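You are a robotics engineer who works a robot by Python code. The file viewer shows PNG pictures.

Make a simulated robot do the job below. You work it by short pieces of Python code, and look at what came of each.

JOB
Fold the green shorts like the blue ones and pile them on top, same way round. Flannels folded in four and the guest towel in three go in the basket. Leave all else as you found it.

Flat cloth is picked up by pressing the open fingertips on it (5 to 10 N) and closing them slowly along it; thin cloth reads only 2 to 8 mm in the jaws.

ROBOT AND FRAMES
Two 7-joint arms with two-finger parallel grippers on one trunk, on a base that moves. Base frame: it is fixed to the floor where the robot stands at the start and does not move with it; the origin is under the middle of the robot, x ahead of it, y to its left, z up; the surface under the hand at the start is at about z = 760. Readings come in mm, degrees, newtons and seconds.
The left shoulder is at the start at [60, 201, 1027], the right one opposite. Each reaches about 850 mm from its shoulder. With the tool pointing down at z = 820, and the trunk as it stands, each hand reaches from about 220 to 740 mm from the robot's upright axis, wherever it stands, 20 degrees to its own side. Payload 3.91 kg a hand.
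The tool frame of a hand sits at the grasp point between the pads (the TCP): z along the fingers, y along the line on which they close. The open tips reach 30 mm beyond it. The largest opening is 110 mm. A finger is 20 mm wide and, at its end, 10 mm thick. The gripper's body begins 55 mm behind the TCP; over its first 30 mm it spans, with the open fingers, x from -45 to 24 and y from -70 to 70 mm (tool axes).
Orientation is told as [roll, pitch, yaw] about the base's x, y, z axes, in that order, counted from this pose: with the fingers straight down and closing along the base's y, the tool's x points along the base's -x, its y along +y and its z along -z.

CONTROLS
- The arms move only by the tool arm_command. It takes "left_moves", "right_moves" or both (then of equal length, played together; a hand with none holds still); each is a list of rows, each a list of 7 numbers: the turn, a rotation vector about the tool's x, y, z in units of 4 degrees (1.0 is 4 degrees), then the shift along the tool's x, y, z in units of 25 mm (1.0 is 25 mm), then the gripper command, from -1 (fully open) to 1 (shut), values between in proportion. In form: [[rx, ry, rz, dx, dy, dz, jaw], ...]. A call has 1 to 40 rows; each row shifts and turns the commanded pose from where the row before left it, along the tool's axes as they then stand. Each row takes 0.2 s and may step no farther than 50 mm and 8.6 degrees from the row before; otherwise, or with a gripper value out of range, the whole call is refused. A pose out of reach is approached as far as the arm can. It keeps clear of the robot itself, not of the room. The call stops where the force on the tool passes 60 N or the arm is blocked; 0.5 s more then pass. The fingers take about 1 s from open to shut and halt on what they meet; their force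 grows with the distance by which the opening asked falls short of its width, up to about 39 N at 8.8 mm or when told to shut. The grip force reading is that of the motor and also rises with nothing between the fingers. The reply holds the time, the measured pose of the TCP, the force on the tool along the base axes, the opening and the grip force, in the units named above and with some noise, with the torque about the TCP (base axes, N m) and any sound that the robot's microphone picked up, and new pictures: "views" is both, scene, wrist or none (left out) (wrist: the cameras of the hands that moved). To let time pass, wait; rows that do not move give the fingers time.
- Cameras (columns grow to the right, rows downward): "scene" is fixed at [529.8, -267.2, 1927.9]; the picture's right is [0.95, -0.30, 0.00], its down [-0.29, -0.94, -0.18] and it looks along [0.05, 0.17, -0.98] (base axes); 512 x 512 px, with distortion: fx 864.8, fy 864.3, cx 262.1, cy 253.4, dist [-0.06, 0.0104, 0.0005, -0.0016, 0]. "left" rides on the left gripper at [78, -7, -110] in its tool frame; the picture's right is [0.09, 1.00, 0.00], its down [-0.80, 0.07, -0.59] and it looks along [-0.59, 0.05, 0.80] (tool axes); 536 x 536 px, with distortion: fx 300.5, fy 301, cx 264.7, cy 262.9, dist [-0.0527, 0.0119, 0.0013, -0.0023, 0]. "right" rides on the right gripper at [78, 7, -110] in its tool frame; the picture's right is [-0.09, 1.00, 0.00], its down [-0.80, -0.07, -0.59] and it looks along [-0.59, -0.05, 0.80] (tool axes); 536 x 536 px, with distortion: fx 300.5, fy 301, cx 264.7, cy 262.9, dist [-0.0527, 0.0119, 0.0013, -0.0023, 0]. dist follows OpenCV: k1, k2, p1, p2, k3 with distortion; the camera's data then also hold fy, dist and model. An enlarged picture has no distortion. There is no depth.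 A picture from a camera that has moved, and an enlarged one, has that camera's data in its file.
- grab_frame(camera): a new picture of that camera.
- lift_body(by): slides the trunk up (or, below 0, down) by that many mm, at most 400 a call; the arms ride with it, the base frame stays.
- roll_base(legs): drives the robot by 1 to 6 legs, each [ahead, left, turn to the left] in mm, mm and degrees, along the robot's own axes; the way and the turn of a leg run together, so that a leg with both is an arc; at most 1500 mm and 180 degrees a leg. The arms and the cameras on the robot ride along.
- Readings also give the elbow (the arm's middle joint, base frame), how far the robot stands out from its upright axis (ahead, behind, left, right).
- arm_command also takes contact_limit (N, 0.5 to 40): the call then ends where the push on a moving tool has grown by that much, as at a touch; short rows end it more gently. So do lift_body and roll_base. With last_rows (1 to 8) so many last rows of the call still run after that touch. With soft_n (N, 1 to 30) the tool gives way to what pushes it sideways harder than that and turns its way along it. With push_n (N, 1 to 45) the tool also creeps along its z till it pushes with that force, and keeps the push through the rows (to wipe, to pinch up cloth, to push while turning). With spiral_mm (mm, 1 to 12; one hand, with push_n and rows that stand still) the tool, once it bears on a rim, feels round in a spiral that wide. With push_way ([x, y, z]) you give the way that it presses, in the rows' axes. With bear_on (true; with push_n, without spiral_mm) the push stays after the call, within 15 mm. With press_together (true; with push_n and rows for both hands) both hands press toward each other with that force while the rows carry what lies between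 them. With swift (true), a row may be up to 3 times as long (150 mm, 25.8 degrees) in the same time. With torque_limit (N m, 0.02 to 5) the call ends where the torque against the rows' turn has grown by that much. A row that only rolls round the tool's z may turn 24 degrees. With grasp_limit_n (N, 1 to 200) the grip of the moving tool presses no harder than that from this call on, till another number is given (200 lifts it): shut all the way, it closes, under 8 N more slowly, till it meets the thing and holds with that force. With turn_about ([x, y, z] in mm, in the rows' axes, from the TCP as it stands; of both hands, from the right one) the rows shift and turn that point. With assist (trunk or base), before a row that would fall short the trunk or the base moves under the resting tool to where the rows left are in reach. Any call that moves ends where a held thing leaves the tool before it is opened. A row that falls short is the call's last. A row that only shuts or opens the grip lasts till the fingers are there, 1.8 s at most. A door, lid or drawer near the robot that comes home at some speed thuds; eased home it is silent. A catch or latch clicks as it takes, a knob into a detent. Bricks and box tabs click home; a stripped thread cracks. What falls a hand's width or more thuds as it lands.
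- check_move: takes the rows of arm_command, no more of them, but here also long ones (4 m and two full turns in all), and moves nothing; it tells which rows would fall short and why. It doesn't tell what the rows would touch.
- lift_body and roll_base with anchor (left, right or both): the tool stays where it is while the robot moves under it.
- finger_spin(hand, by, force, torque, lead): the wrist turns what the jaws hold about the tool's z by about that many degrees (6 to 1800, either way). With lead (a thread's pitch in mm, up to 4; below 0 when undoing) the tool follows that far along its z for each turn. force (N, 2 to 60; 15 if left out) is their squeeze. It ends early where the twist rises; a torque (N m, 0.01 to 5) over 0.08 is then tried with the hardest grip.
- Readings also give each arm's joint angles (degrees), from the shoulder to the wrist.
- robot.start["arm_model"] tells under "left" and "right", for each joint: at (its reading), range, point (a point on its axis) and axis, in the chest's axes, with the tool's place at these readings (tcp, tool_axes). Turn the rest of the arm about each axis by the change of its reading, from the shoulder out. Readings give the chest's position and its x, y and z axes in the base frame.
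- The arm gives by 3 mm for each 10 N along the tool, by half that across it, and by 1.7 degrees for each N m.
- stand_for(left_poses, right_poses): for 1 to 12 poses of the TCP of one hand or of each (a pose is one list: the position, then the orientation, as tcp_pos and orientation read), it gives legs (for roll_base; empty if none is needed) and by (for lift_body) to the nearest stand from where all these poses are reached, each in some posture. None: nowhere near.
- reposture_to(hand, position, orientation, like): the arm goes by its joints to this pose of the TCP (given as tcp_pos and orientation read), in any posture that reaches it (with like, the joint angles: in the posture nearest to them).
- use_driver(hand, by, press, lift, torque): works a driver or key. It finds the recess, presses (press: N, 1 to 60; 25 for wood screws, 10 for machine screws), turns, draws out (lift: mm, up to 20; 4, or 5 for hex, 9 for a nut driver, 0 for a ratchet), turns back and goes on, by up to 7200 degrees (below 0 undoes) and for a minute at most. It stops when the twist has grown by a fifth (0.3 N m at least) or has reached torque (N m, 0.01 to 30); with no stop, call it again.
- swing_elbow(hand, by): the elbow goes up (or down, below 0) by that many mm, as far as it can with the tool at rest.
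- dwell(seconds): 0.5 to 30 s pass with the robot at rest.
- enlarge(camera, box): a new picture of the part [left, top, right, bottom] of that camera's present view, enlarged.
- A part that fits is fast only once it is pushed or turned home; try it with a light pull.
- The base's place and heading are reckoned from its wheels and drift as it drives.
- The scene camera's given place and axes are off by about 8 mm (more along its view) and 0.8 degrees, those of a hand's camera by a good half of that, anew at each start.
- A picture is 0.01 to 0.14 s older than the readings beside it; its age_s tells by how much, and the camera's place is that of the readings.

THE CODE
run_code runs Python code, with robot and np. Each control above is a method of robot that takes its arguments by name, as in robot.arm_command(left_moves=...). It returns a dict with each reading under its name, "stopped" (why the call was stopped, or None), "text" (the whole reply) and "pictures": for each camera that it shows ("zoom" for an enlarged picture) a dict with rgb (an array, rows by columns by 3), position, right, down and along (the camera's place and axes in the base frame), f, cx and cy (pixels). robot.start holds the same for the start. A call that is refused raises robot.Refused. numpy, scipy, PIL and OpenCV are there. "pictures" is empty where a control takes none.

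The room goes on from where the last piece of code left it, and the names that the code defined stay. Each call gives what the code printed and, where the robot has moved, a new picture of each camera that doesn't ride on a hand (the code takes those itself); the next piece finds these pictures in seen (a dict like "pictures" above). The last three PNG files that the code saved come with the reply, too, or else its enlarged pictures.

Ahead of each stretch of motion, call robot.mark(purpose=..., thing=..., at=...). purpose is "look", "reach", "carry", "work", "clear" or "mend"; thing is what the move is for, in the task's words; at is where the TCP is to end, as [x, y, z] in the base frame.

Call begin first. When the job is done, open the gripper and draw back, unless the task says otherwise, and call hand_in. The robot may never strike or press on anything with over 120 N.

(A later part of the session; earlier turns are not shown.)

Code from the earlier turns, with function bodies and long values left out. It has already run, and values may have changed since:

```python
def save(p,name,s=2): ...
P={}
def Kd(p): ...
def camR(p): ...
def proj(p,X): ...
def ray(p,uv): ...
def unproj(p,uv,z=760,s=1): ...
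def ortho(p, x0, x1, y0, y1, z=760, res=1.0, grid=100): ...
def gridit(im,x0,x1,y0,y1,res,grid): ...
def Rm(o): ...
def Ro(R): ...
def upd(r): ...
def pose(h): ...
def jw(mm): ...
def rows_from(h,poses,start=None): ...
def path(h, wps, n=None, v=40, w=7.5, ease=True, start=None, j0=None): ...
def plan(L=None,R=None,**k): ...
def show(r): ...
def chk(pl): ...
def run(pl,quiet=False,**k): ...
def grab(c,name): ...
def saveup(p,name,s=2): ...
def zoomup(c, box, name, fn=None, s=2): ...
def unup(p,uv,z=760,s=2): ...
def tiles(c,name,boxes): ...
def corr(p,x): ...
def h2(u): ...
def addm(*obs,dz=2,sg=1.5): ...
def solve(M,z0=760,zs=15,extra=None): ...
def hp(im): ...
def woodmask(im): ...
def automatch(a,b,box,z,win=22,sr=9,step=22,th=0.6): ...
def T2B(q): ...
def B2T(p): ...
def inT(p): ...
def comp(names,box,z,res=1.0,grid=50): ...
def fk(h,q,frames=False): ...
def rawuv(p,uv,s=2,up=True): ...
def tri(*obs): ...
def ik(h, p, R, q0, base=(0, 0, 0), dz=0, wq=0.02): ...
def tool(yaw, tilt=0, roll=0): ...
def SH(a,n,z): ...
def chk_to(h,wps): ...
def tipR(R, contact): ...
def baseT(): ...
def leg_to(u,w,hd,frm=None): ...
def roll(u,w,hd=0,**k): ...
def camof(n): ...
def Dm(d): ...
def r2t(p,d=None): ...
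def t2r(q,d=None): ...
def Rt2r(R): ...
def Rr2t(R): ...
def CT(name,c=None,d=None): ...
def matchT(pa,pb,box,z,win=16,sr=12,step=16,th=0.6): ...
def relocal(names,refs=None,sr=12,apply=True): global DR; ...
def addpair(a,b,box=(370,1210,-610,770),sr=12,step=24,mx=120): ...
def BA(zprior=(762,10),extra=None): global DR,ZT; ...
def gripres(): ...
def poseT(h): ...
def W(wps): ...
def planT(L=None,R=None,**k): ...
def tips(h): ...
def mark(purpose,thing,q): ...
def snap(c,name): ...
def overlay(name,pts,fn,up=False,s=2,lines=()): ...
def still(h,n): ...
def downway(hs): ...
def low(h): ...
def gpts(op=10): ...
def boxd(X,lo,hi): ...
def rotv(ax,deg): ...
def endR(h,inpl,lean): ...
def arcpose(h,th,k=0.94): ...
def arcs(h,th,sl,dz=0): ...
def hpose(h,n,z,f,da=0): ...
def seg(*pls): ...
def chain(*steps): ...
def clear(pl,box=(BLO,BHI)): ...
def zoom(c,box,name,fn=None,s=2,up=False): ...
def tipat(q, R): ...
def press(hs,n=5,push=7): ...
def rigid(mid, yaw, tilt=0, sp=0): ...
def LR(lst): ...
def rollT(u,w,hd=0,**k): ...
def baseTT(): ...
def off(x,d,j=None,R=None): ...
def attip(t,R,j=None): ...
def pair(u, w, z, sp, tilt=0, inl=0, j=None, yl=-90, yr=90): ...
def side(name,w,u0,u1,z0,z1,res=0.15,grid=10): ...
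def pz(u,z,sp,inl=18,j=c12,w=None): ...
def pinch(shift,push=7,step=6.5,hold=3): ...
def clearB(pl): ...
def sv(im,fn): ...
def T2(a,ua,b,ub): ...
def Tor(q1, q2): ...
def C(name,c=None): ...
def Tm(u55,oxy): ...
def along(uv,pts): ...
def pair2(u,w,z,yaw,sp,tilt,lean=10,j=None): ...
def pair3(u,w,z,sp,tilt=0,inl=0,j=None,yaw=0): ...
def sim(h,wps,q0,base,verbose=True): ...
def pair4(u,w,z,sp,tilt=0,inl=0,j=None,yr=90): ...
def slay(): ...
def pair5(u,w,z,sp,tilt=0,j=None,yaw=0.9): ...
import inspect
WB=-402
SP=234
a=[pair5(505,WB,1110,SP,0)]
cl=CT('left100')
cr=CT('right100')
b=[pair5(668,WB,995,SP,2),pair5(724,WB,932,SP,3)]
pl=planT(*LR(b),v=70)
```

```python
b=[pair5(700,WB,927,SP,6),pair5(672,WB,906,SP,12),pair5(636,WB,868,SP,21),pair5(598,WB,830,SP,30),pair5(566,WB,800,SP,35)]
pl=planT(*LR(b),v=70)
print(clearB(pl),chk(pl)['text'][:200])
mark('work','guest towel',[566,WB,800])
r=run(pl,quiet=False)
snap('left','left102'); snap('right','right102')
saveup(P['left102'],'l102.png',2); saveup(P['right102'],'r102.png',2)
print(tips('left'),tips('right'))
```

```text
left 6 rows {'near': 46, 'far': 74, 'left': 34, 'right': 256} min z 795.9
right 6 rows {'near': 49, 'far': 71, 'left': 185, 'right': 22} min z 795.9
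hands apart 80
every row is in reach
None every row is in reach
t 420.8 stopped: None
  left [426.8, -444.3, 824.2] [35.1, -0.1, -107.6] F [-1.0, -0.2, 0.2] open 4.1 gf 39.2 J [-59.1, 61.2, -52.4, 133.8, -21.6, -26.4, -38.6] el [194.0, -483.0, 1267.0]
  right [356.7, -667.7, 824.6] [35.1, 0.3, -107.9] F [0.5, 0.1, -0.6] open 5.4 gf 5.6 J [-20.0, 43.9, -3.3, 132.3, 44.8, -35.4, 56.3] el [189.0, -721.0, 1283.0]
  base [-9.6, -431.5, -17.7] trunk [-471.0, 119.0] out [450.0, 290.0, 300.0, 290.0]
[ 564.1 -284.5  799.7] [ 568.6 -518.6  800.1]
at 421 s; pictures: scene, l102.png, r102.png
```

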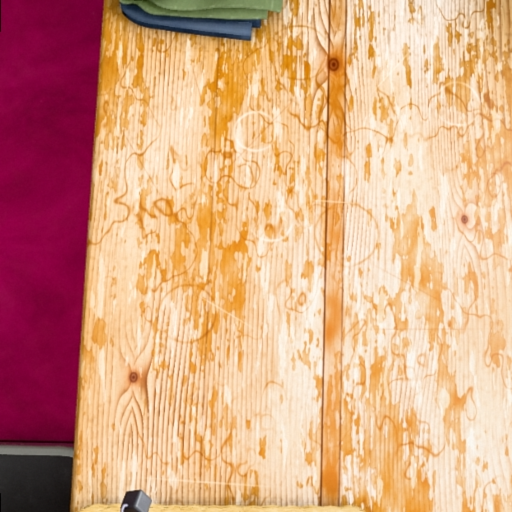

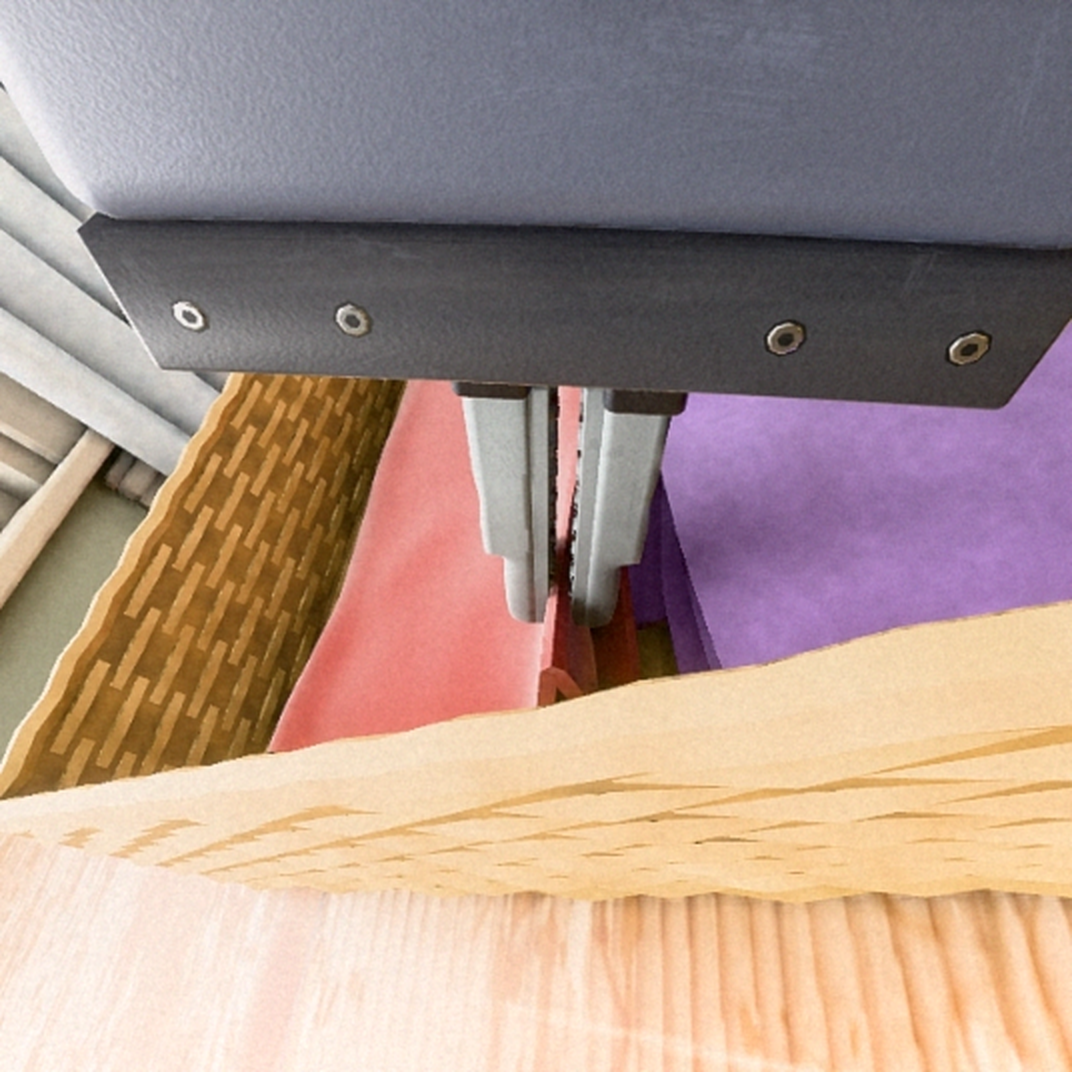

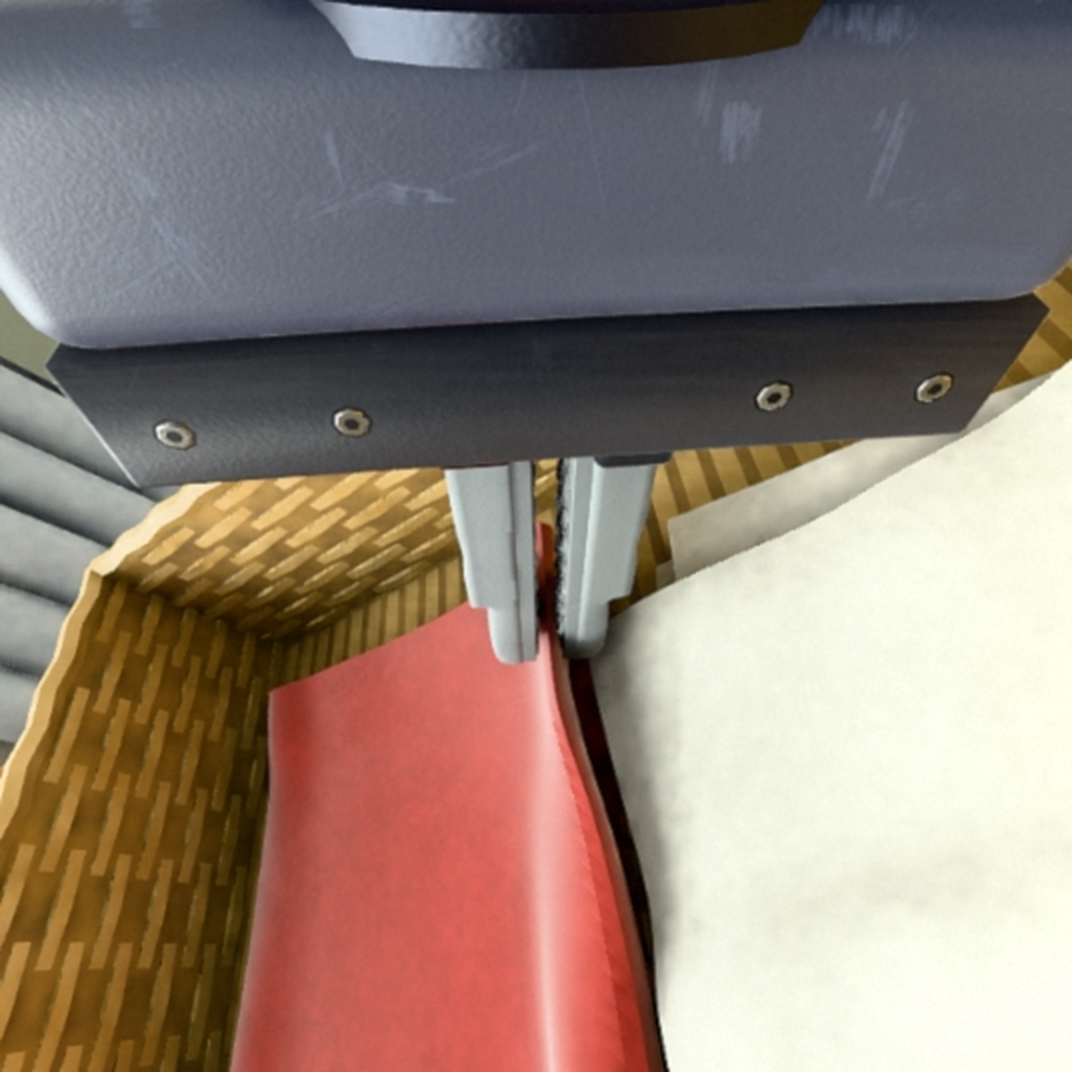

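```python
cl=CT('left102');cr=CT('right102')
for z in (778,786):
  for uv in [(270,750),(335,600),(405,385)]: print('L',uv,np.round(unup(cl,uv,z)[0],1))
  for uv in [(272,692),(265,850),(235,1070)]: print('R',uv,np.round(unup(cr,uv,z)[0],1))
for uv in [(637,670),(630,570)]: print('Lb',uv,np.round(unup(cl,uv,770)[0],1))
for uv in [(590,680),(625,830)]: print('Rb',uv,np.round(unup(cr,uv,780)[0],1))
zoomup('left',[480,540,720,780],'left102a',fn='a.png')
```

```text
L (270, 750) [ 717.7 -262.8  778. ]
L (335, 600) [ 706.7 -330.8  778. ]
L (405, 385) [ 712.1 -484.7  778. ]
R (272, 692) [ 728.  -554.5  778. ]
R (265, 850) [ 714.5 -488.   778. ]
R (235, 1070) [ 713.2 -423.6  778. ]
L (270, 750) [ 703.  -259.1  786. ]
L (335, 600) [ 692.8 -322.8  786. ]
L (405, 385) [ 697.8 -467.1  786. ]
R (272, 692) [ 714.6 -548.2  786. ]
R (265, 850) [ 701.9 -485.5  786. ]
R (235, 1070) [ 700.7 -424.7  786. ]
Lb (637, 670) [ 555.9 -273.   770. ]
Lb (630, 570) [ 558.7 -307.1  770. ]
Rb (590, 680) [ 567.6 -509.5  780. ]
Rb (625, 830) [ 563.8 -469.9  780. ]
at 421 s; pictures: a.png
```

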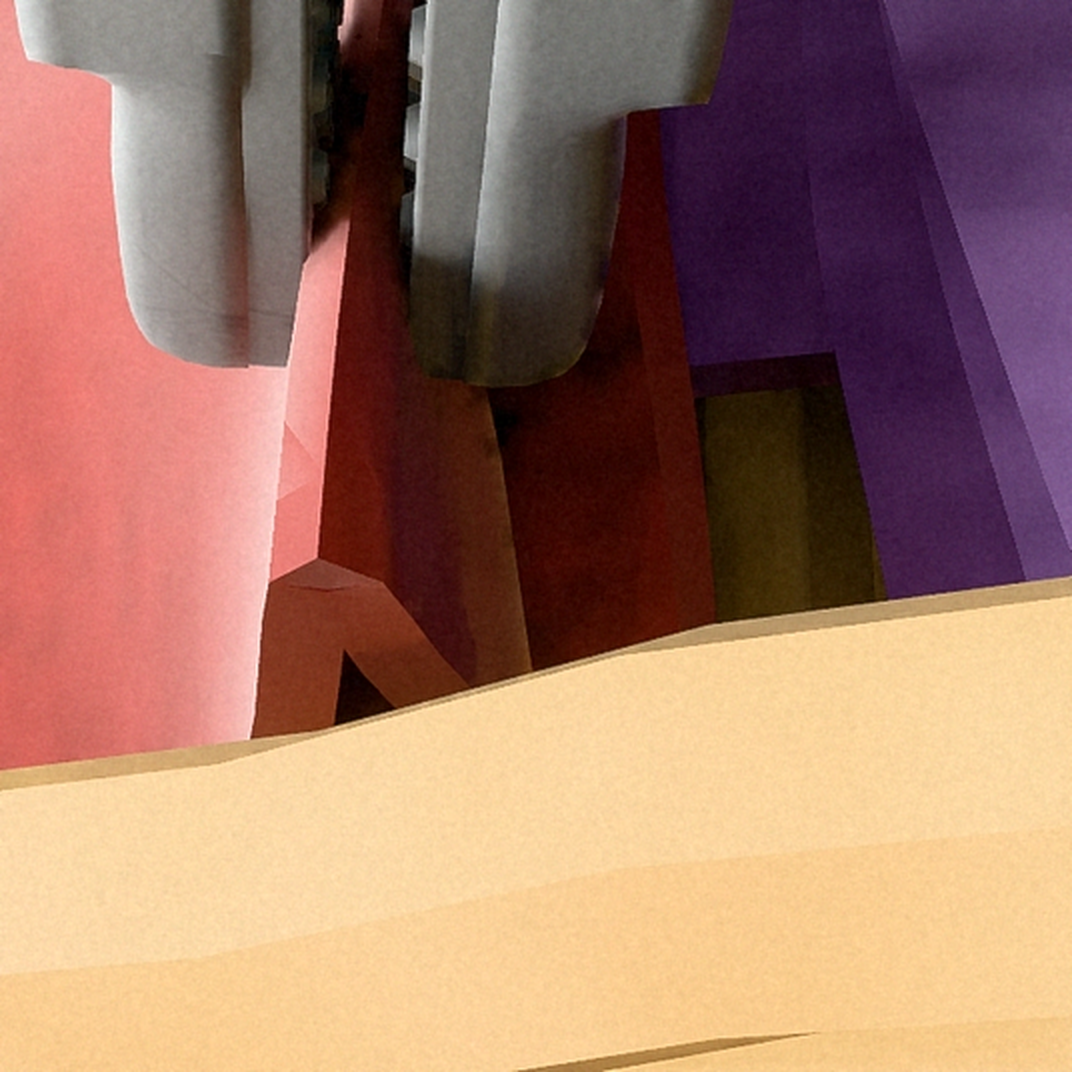

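```python
j22=jw(22)
s35,c35=np.sin(np.radians(35)),np.cos(np.radians(35))
o=[pair5(565,WB,801,SP,35,j=j22)]
b=[pair5(565-35*s35,WB,801+35*c35,SP,35,j=j22),pair5(530,WB,880,SP,22,j=jw(30)),pair5(530,WB,950,SP,3,j=jw(50))]
pl=chain((*LR(o),dict(n=4)),(*LR(b),dict(v=90)))
print(clearB(pl),chk(pl)['text'][:200])
mark('clear','guest towel',[530,WB,950])
r=run(pl,quiet=False)
snap('left','left103'); snap('right','right103')
saveup(P['left103'],'l103.png',2); saveup(P['right103'],'r103.png',2)
print(tips('left'),tips('right'))
```

```text
left 10 rows {'near': 46, 'far': 152, 'left': 33, 'right': 256} min z 790.6
right 10 rows {'near': 49, 'far': 148, 'left': 185, 'right': 22} min z 790.6
hands apart 81
every row is in reach
None every row is in reach
t 423.8 stopped: None
  left [407.5, -438.3, 980.8] [3.1, -0.1, -107.9] F [0.3, -0.2, -0.1] open 49.6 gf 0.1 J [-43.3, 21.1, -27.5, 110.5, -12.9, 54.2, -65.6] el [199.0, -260.0, 1352.0]
  right [336.3, -659.7, 979.4] [3.1, 0.0, -107.6] F [0.5, -0.2, -0.3] open 50.2 gf 0.1 J [-16.1, 21.2, 8.8, 109.6, 152.9, -58.1, -50.1] el [71.0, -754.0, 1334.0]
  base [-9.6, -431.5, -17.7] trunk [-471.0, 119.0] out [460.0, 290.0, 300.0, 350.0]
[ 528.2 -285.3  950.8] [ 531.1 -517.7  949.4]
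at 424 s; pictures: scene, l103.png, r103.png
```

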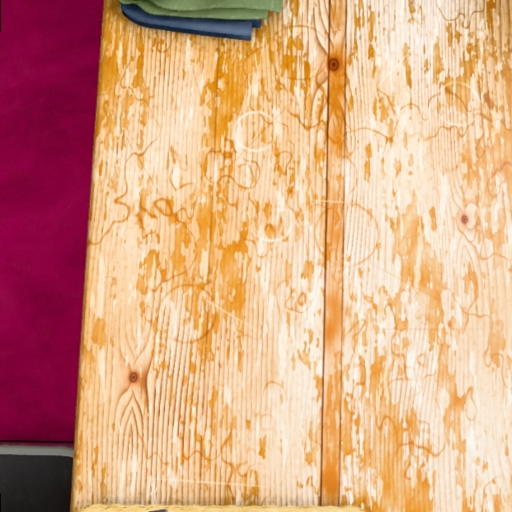

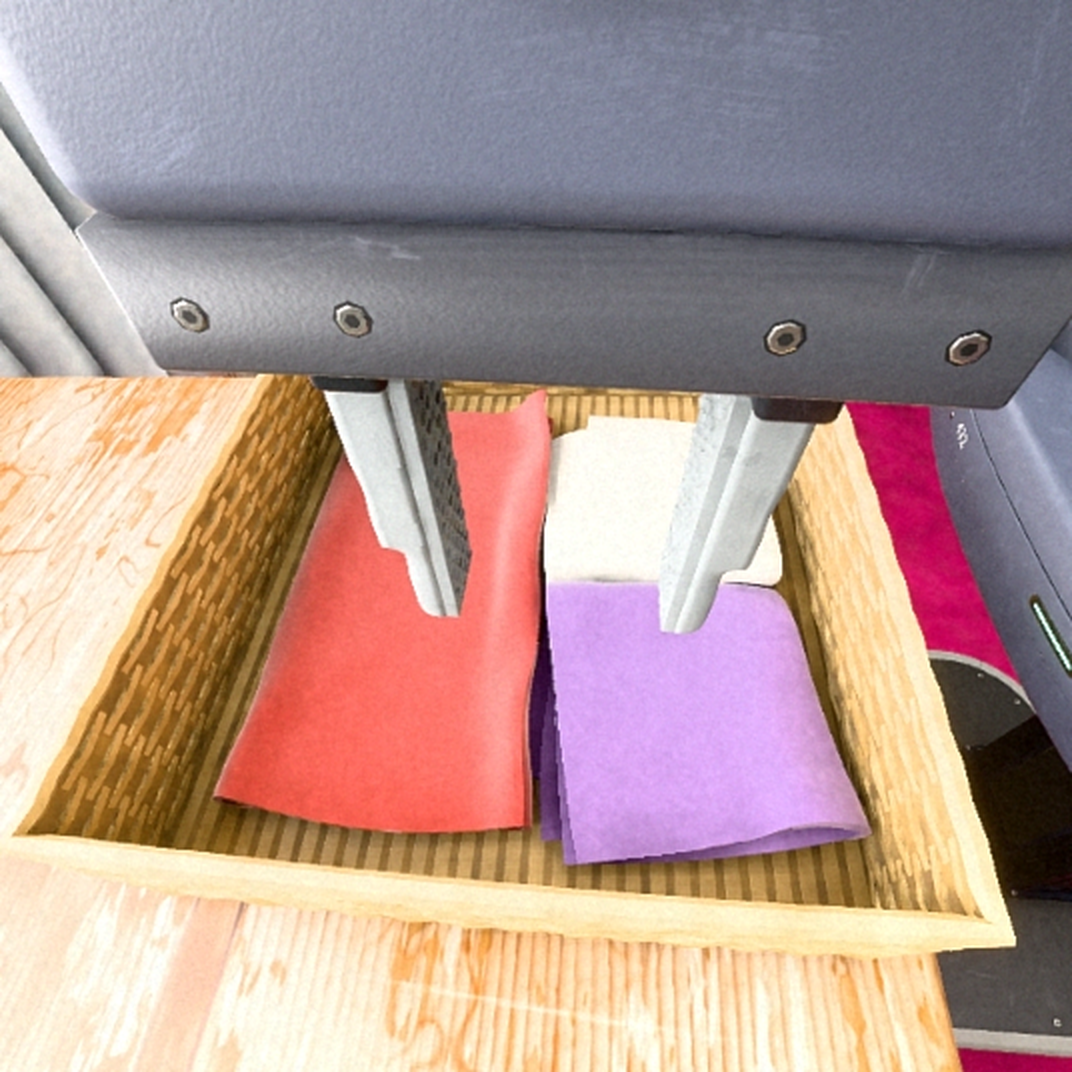

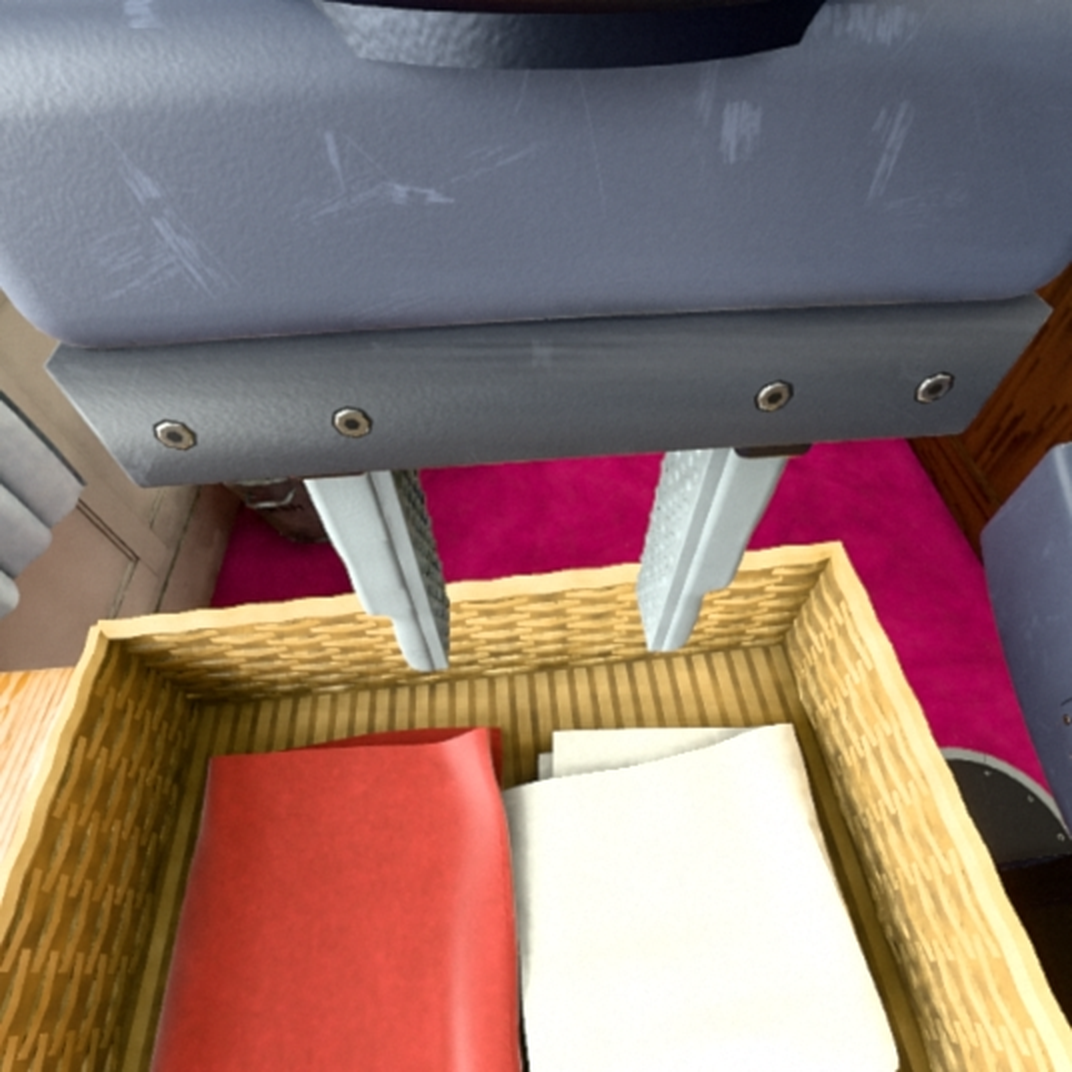

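```python
cl=CT('left103');cr=CT('right103')
print(T2(cl,(544,390),cr,(487,728)))
print('cream top corner',T2(cl,(551,437),cr,(503,792)))
print('cream 2nd corner',T2(cl,(588,416),cr,(553,732)))
zoomup('left',[200,720,560,900],'left103a',fn='a.png')
zoomup('right',[400,680,620,880],'right103a',fn='b.png')
zoomup('left',[480,700,900,900],'left103b',fn='c.png')
```

```text
(array([ 564.1, -543.3,  806.5]), [0.4, 0.4])
cream top corner (array([ 558.9, -518.4,  784.6]), [0.5, 0.5])
cream 2nd corner (array([ 532.9, -547.9,  778.9]), [0.4, 0.4])
at 424 s; pictures: a.png, b.png, c.png
```

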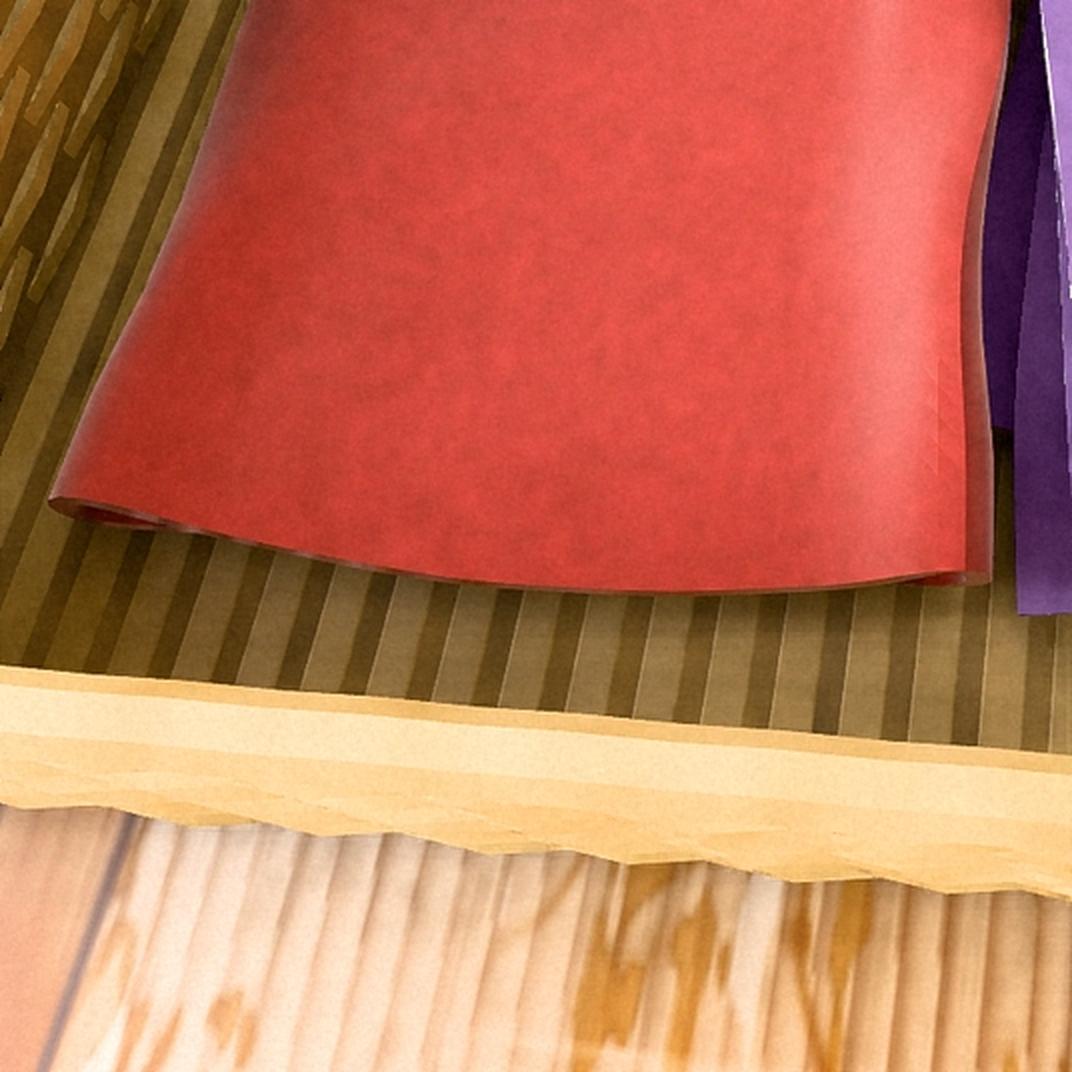

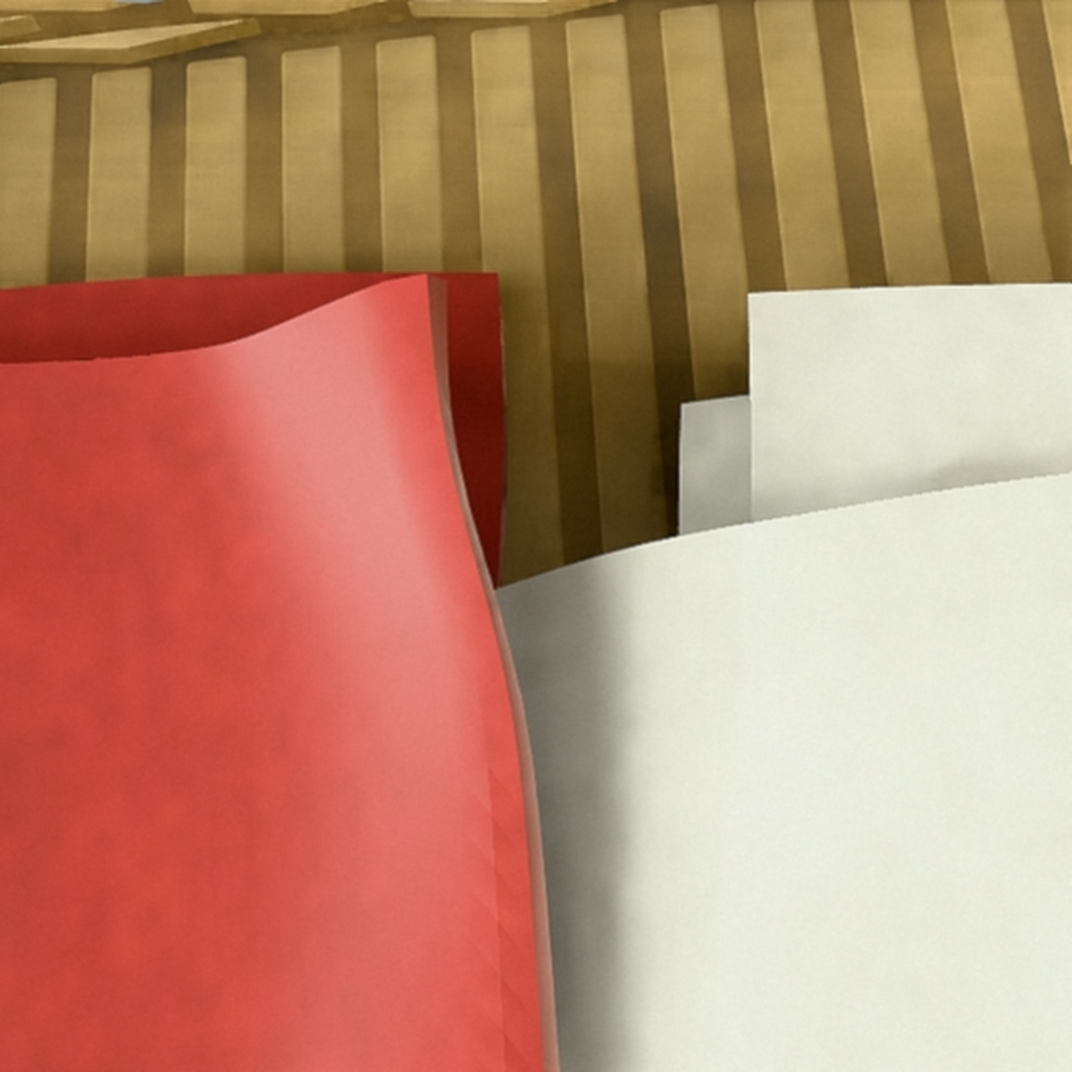

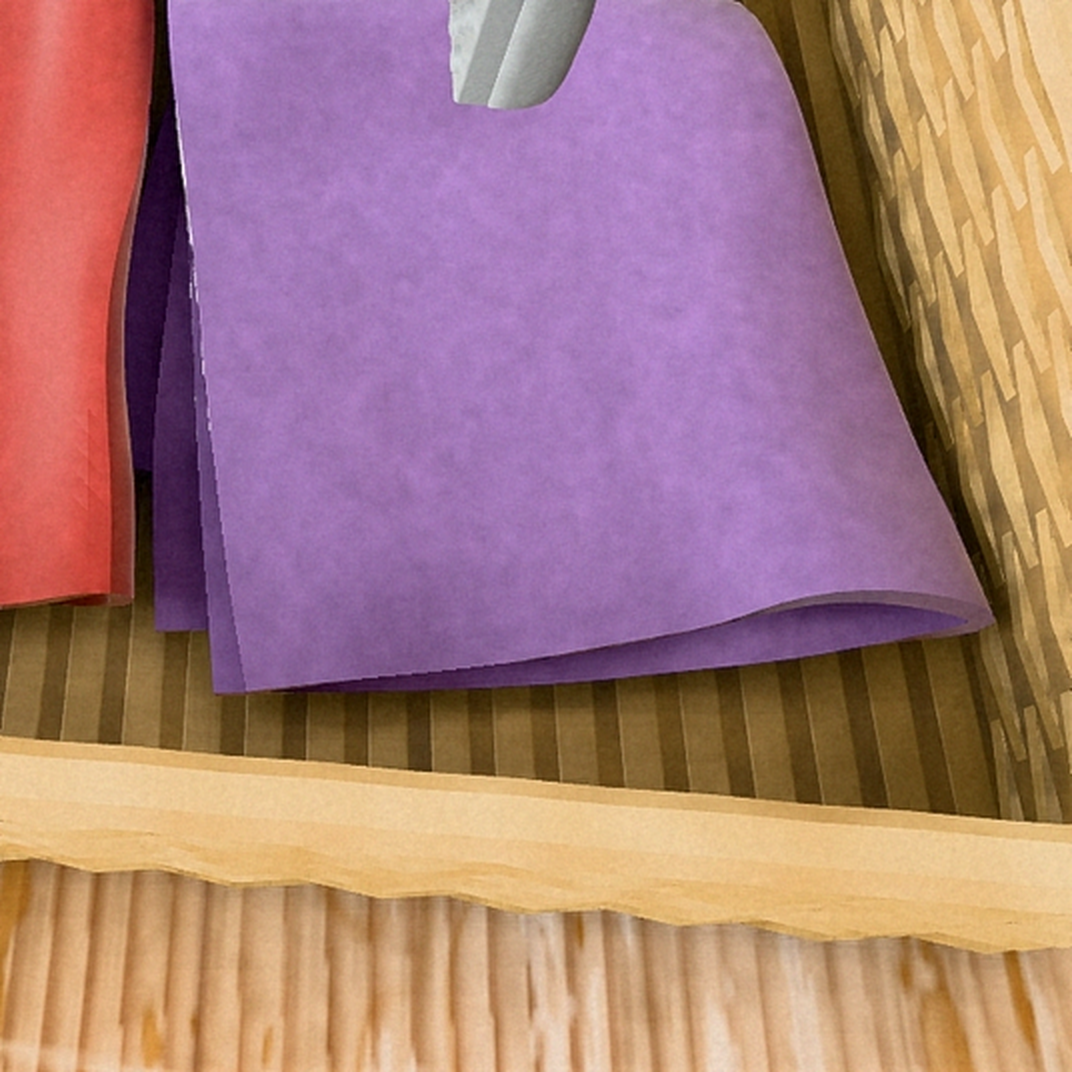

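```python
am=robot.start['arm_model']
for h in ('left','right'):
    m=am[h]
    print(h,type(m), list(m.keys()) if isinstance(m,dict) else len(m))
    js=m['joints'] if isinstance(m,dict) and 'joints' in m else m
    try:
        for j in js: print('  ',j['range'],j['at'])
    except Exception as e: print(m)
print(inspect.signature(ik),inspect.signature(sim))
print(tool(0,0,0)); print(tool(0,20,0)); print(tool(-90,0,20))
p=pair3(600,70,770,88,0,10,None,-45); print(p)
p=pair2(600,70,770,45,240,0,10); print(p)
p=pair3(555,-328,785,88,-35,10,None,0); print(p)
```

```text
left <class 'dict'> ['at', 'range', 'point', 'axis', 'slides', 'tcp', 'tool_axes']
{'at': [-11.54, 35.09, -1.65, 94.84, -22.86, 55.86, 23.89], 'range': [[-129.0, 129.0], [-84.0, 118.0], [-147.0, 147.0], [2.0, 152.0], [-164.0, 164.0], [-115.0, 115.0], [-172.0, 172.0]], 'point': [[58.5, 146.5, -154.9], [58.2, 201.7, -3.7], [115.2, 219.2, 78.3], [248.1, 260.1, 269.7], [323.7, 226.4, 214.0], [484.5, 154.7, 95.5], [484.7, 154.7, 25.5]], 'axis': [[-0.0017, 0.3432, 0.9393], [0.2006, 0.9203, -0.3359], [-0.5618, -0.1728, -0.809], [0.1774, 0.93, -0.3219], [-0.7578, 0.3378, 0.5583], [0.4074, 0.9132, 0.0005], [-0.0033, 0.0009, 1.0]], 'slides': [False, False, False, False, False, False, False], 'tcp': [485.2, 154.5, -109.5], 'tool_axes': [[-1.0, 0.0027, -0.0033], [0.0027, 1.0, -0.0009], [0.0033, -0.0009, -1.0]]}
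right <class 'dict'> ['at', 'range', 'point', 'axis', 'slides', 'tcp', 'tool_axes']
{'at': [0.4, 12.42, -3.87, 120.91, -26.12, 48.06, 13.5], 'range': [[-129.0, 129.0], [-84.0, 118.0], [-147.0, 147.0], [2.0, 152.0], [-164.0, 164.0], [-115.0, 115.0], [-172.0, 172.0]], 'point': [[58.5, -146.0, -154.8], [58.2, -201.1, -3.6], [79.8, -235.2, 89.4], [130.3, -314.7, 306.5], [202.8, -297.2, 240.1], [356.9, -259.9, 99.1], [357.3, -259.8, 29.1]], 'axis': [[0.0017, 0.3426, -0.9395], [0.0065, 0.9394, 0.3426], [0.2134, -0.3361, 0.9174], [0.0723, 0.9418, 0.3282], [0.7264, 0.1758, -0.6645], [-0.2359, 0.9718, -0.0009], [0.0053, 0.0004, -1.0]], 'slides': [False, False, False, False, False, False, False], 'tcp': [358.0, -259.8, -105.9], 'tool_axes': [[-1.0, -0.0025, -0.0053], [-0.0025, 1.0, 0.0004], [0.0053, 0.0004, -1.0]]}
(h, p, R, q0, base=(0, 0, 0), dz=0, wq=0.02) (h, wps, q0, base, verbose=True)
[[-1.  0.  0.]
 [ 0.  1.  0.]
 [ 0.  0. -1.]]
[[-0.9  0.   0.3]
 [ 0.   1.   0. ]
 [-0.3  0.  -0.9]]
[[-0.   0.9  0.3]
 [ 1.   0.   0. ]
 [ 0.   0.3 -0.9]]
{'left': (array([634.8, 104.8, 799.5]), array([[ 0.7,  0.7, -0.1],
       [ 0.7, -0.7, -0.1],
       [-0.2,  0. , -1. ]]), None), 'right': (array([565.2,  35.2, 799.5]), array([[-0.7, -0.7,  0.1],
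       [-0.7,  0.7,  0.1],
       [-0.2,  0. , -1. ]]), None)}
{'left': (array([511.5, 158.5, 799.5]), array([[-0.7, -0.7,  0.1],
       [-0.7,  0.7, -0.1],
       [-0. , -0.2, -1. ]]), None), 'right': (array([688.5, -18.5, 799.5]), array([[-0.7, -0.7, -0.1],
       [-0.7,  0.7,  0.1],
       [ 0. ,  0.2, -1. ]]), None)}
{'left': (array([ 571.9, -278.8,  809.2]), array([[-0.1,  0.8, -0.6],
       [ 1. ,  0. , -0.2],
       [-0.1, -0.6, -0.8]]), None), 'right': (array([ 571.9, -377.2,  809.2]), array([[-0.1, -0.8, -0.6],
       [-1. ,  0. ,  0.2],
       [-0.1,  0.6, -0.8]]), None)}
at 424 s; pictures: none, as the robot has not moved
```

```python
j50=jw(50)
a=[pair5(590,WB,850,SP,0,j=j50),pair5(602,WB,812,SP,0,j=j50)]
b=[pair5(602,WB,781,SP,0,j=j50)]
pl=chain((*LR(a),dict(v=130)),(*LR(b),dict(v=45)),(*LR(b),dict(n=2)))
print(clearB(pl),chk(pl)['text'][:200])
mark('work','guest towel',[602,WB,781])
r=run(pl)
up=pair5(598,WB,830,SP,0,j=j50)
L=[up['left'],attip([490,-264,880],tool(-90,0,0),jw(56))]
R=[up['right'],attip([450,-600,960],tool(-70,0,0),jw(56))]
pl=planT(L=L,R=R,v=130)
print(clearB(pl),chk(pl)['text'][:200])
mark('reach','purple flannel',[490,-264,880])
r=run(pl)
snap('left','left104'); snap('right','right104')
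saveup(P['left104'],'l104.png',2); saveup(P['right104'],'r104.png',2)
print(tips('left'),tips('right'))
```

```text
left 7 rows {'near': 133, 'far': 75, 'left': 32, 'right': 257} min z 783.0
right 7 rows {'near': 135, 'far': 71, 'left': 191, 'right': 25} min z 783.0
hands apart 80
every row is in reach
None every row is in reach
t 425.2 stopped: None
  left [477.2, -460.4, 811.0] [-0.1, 0.0, -107.5] F [0.9, 0.3, 3.2] open 49.6 gf 0.1 J [-24.7, 50.5, -21.6, 99.5, -5.5, 35.8, -75.1] el [322.0, -362.0, 1266.0]
  right [406.5, -685.1, 811.6] [0.1, -0.3, -107.6] F [0.9, -0.4, 2.3] open 50.2 gf 0.1 J [-7.9, 49.5, 4.8, 98.5, 143.3, -42.2, -49.4] el [211.0, -764.0, 1245.0]
  base [-9.6, -431.5, -17.7] trunk [-471.0, 119.0] out [530.0, 290.0, 290.0, 310.0]
left 7 rows {'near': 59, 'far': 78, 'left': 35, 'right': 259} min z 797.8
right 7 rows {'near': 106, 'far': 83, 'left': 206, 'right': 48} min z 815.2
hands apart 74
every row is in reach
None every row is in reach
t 427.1 stopped: None
  left [379.9, -407.4, 909.4] [0.1, -0.1, -108.3] F [0.5, 0.1, 0.0] open 55.8 gf 0.0 J [-38.3, 25.0, -28.2, 121.1, -12.2, 41.3, -69.0] el [219.0, -275.0, 1345.0]
  right [235.6, -713.1, 989.5] [-0.2, -0.1, -88.5] F [0.9, -0.4, 0.0] open 55.3 gf 0.0 J [0.7, 3.7, 16.2, 123.4, 156.4, -60.9, -80.8] el [-32.0, -763.0, 1344.0]
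  base [-9.6, -431.5, -17.7] trunk [-471.0, 119.0] out [420.0, 290.0, 300.0, 390.0]
[ 490.7 -264.7  879.4] [ 450.8 -600.5  959.5]
at 427 s; pictures: scene, l104.png, r104.png
```

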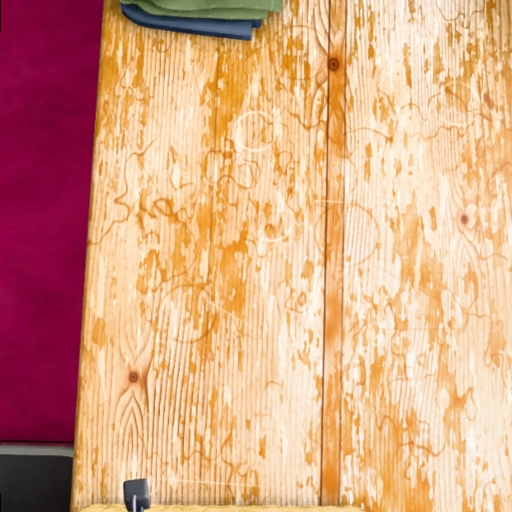

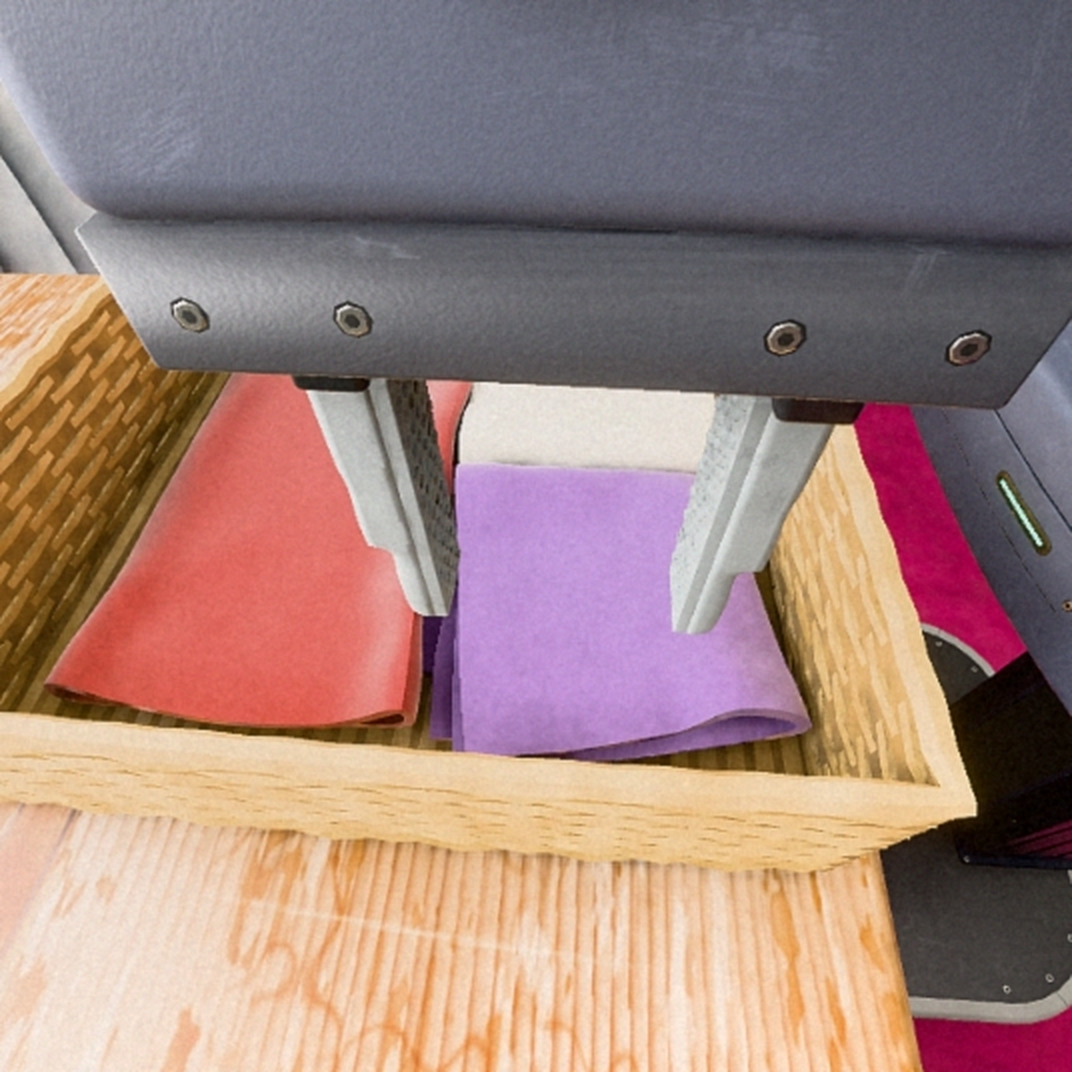

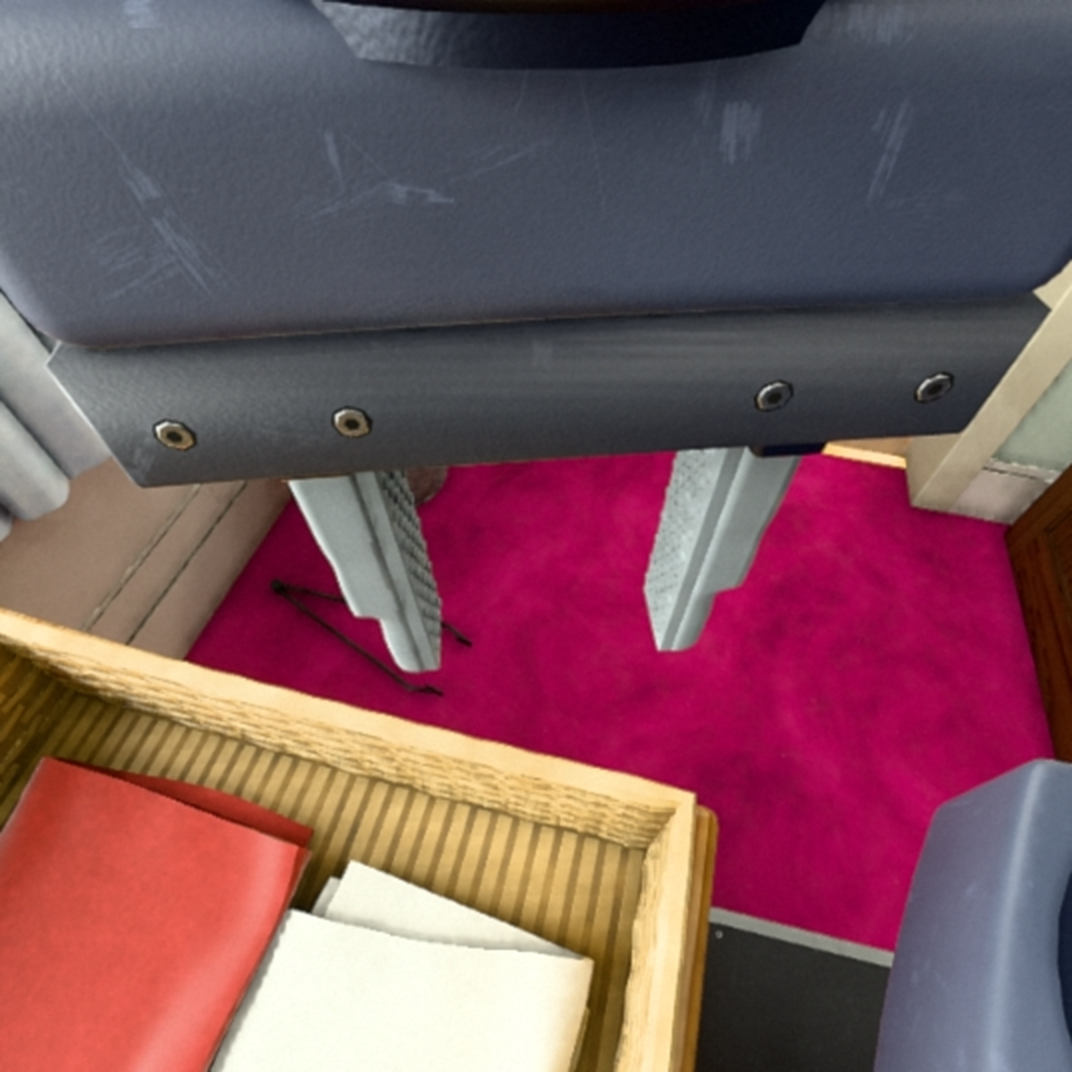

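```python
cl=CT('left104');cr=CT('right104');cl3=CT('left103');cr3=CT('right103')
print('c4',T2(cl,(465,752),cl3,(577,863)))
print('c3',T2(cl,(454,751),cl3,(564,864)))
print('c2',T2(cl,(432,739),cl3,(541,840)))
print('fold1 end',T2(cl,(810,724),cl3,(871,833)))
print('towel far-left',T2(cl,(45,686),cl3,(215,797)))
for z in (780,790,800): print(z,unup(cr,(299,846),z),unup(cl,(404,712),z))
for uv in [(560,752),(650,738),(720,716),(458,465),(460,600)]: print(uv,unup(cl,uv,783))
zoomup('left',[280,620,520,800],'left104a',fn='a.png')
zoomup('left',[30,600,270,780],'left104b',fn='b.png')
```

```text
c4 (array([ 521.3, -244.2,  797.5]), [1.1, 1.1])
c3 (array([ 526.3, -244.2,  795.6]), [1.9, 1.9])
c2 (array([ 540.2, -256.9,  768.9]), [0.8, 0.8])
fold1 end (array([ 397.3, -264.4,  800.8]), [0.2, 0.2])
towel far-left (array([ 704.5, -257.2,  784.4]), [0.3, 0.3])
780 [[ 559.7 -546.9  780. ]] [[ 550.6 -263.8  780. ]]
790 [[ 555.7 -546.2  790. ]] [[ 547.8 -260.2  790. ]]
800 [[ 551.7 -545.6  800. ]] [[ 545.  -256.7  800. ]]
(560, 752) [[ 486.7 -252.6  783. ]]
(650, 738) [[ 452.5 -261.   783. ]]
(720, 716) [[ 424.9 -272.   783. ]]
(458, 465) [[ 551.4 -398.1  783. ]]
(460, 600) [[ 536.1 -316.1  783. ]]
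at 427 s; pictures: a.png, b.png
```

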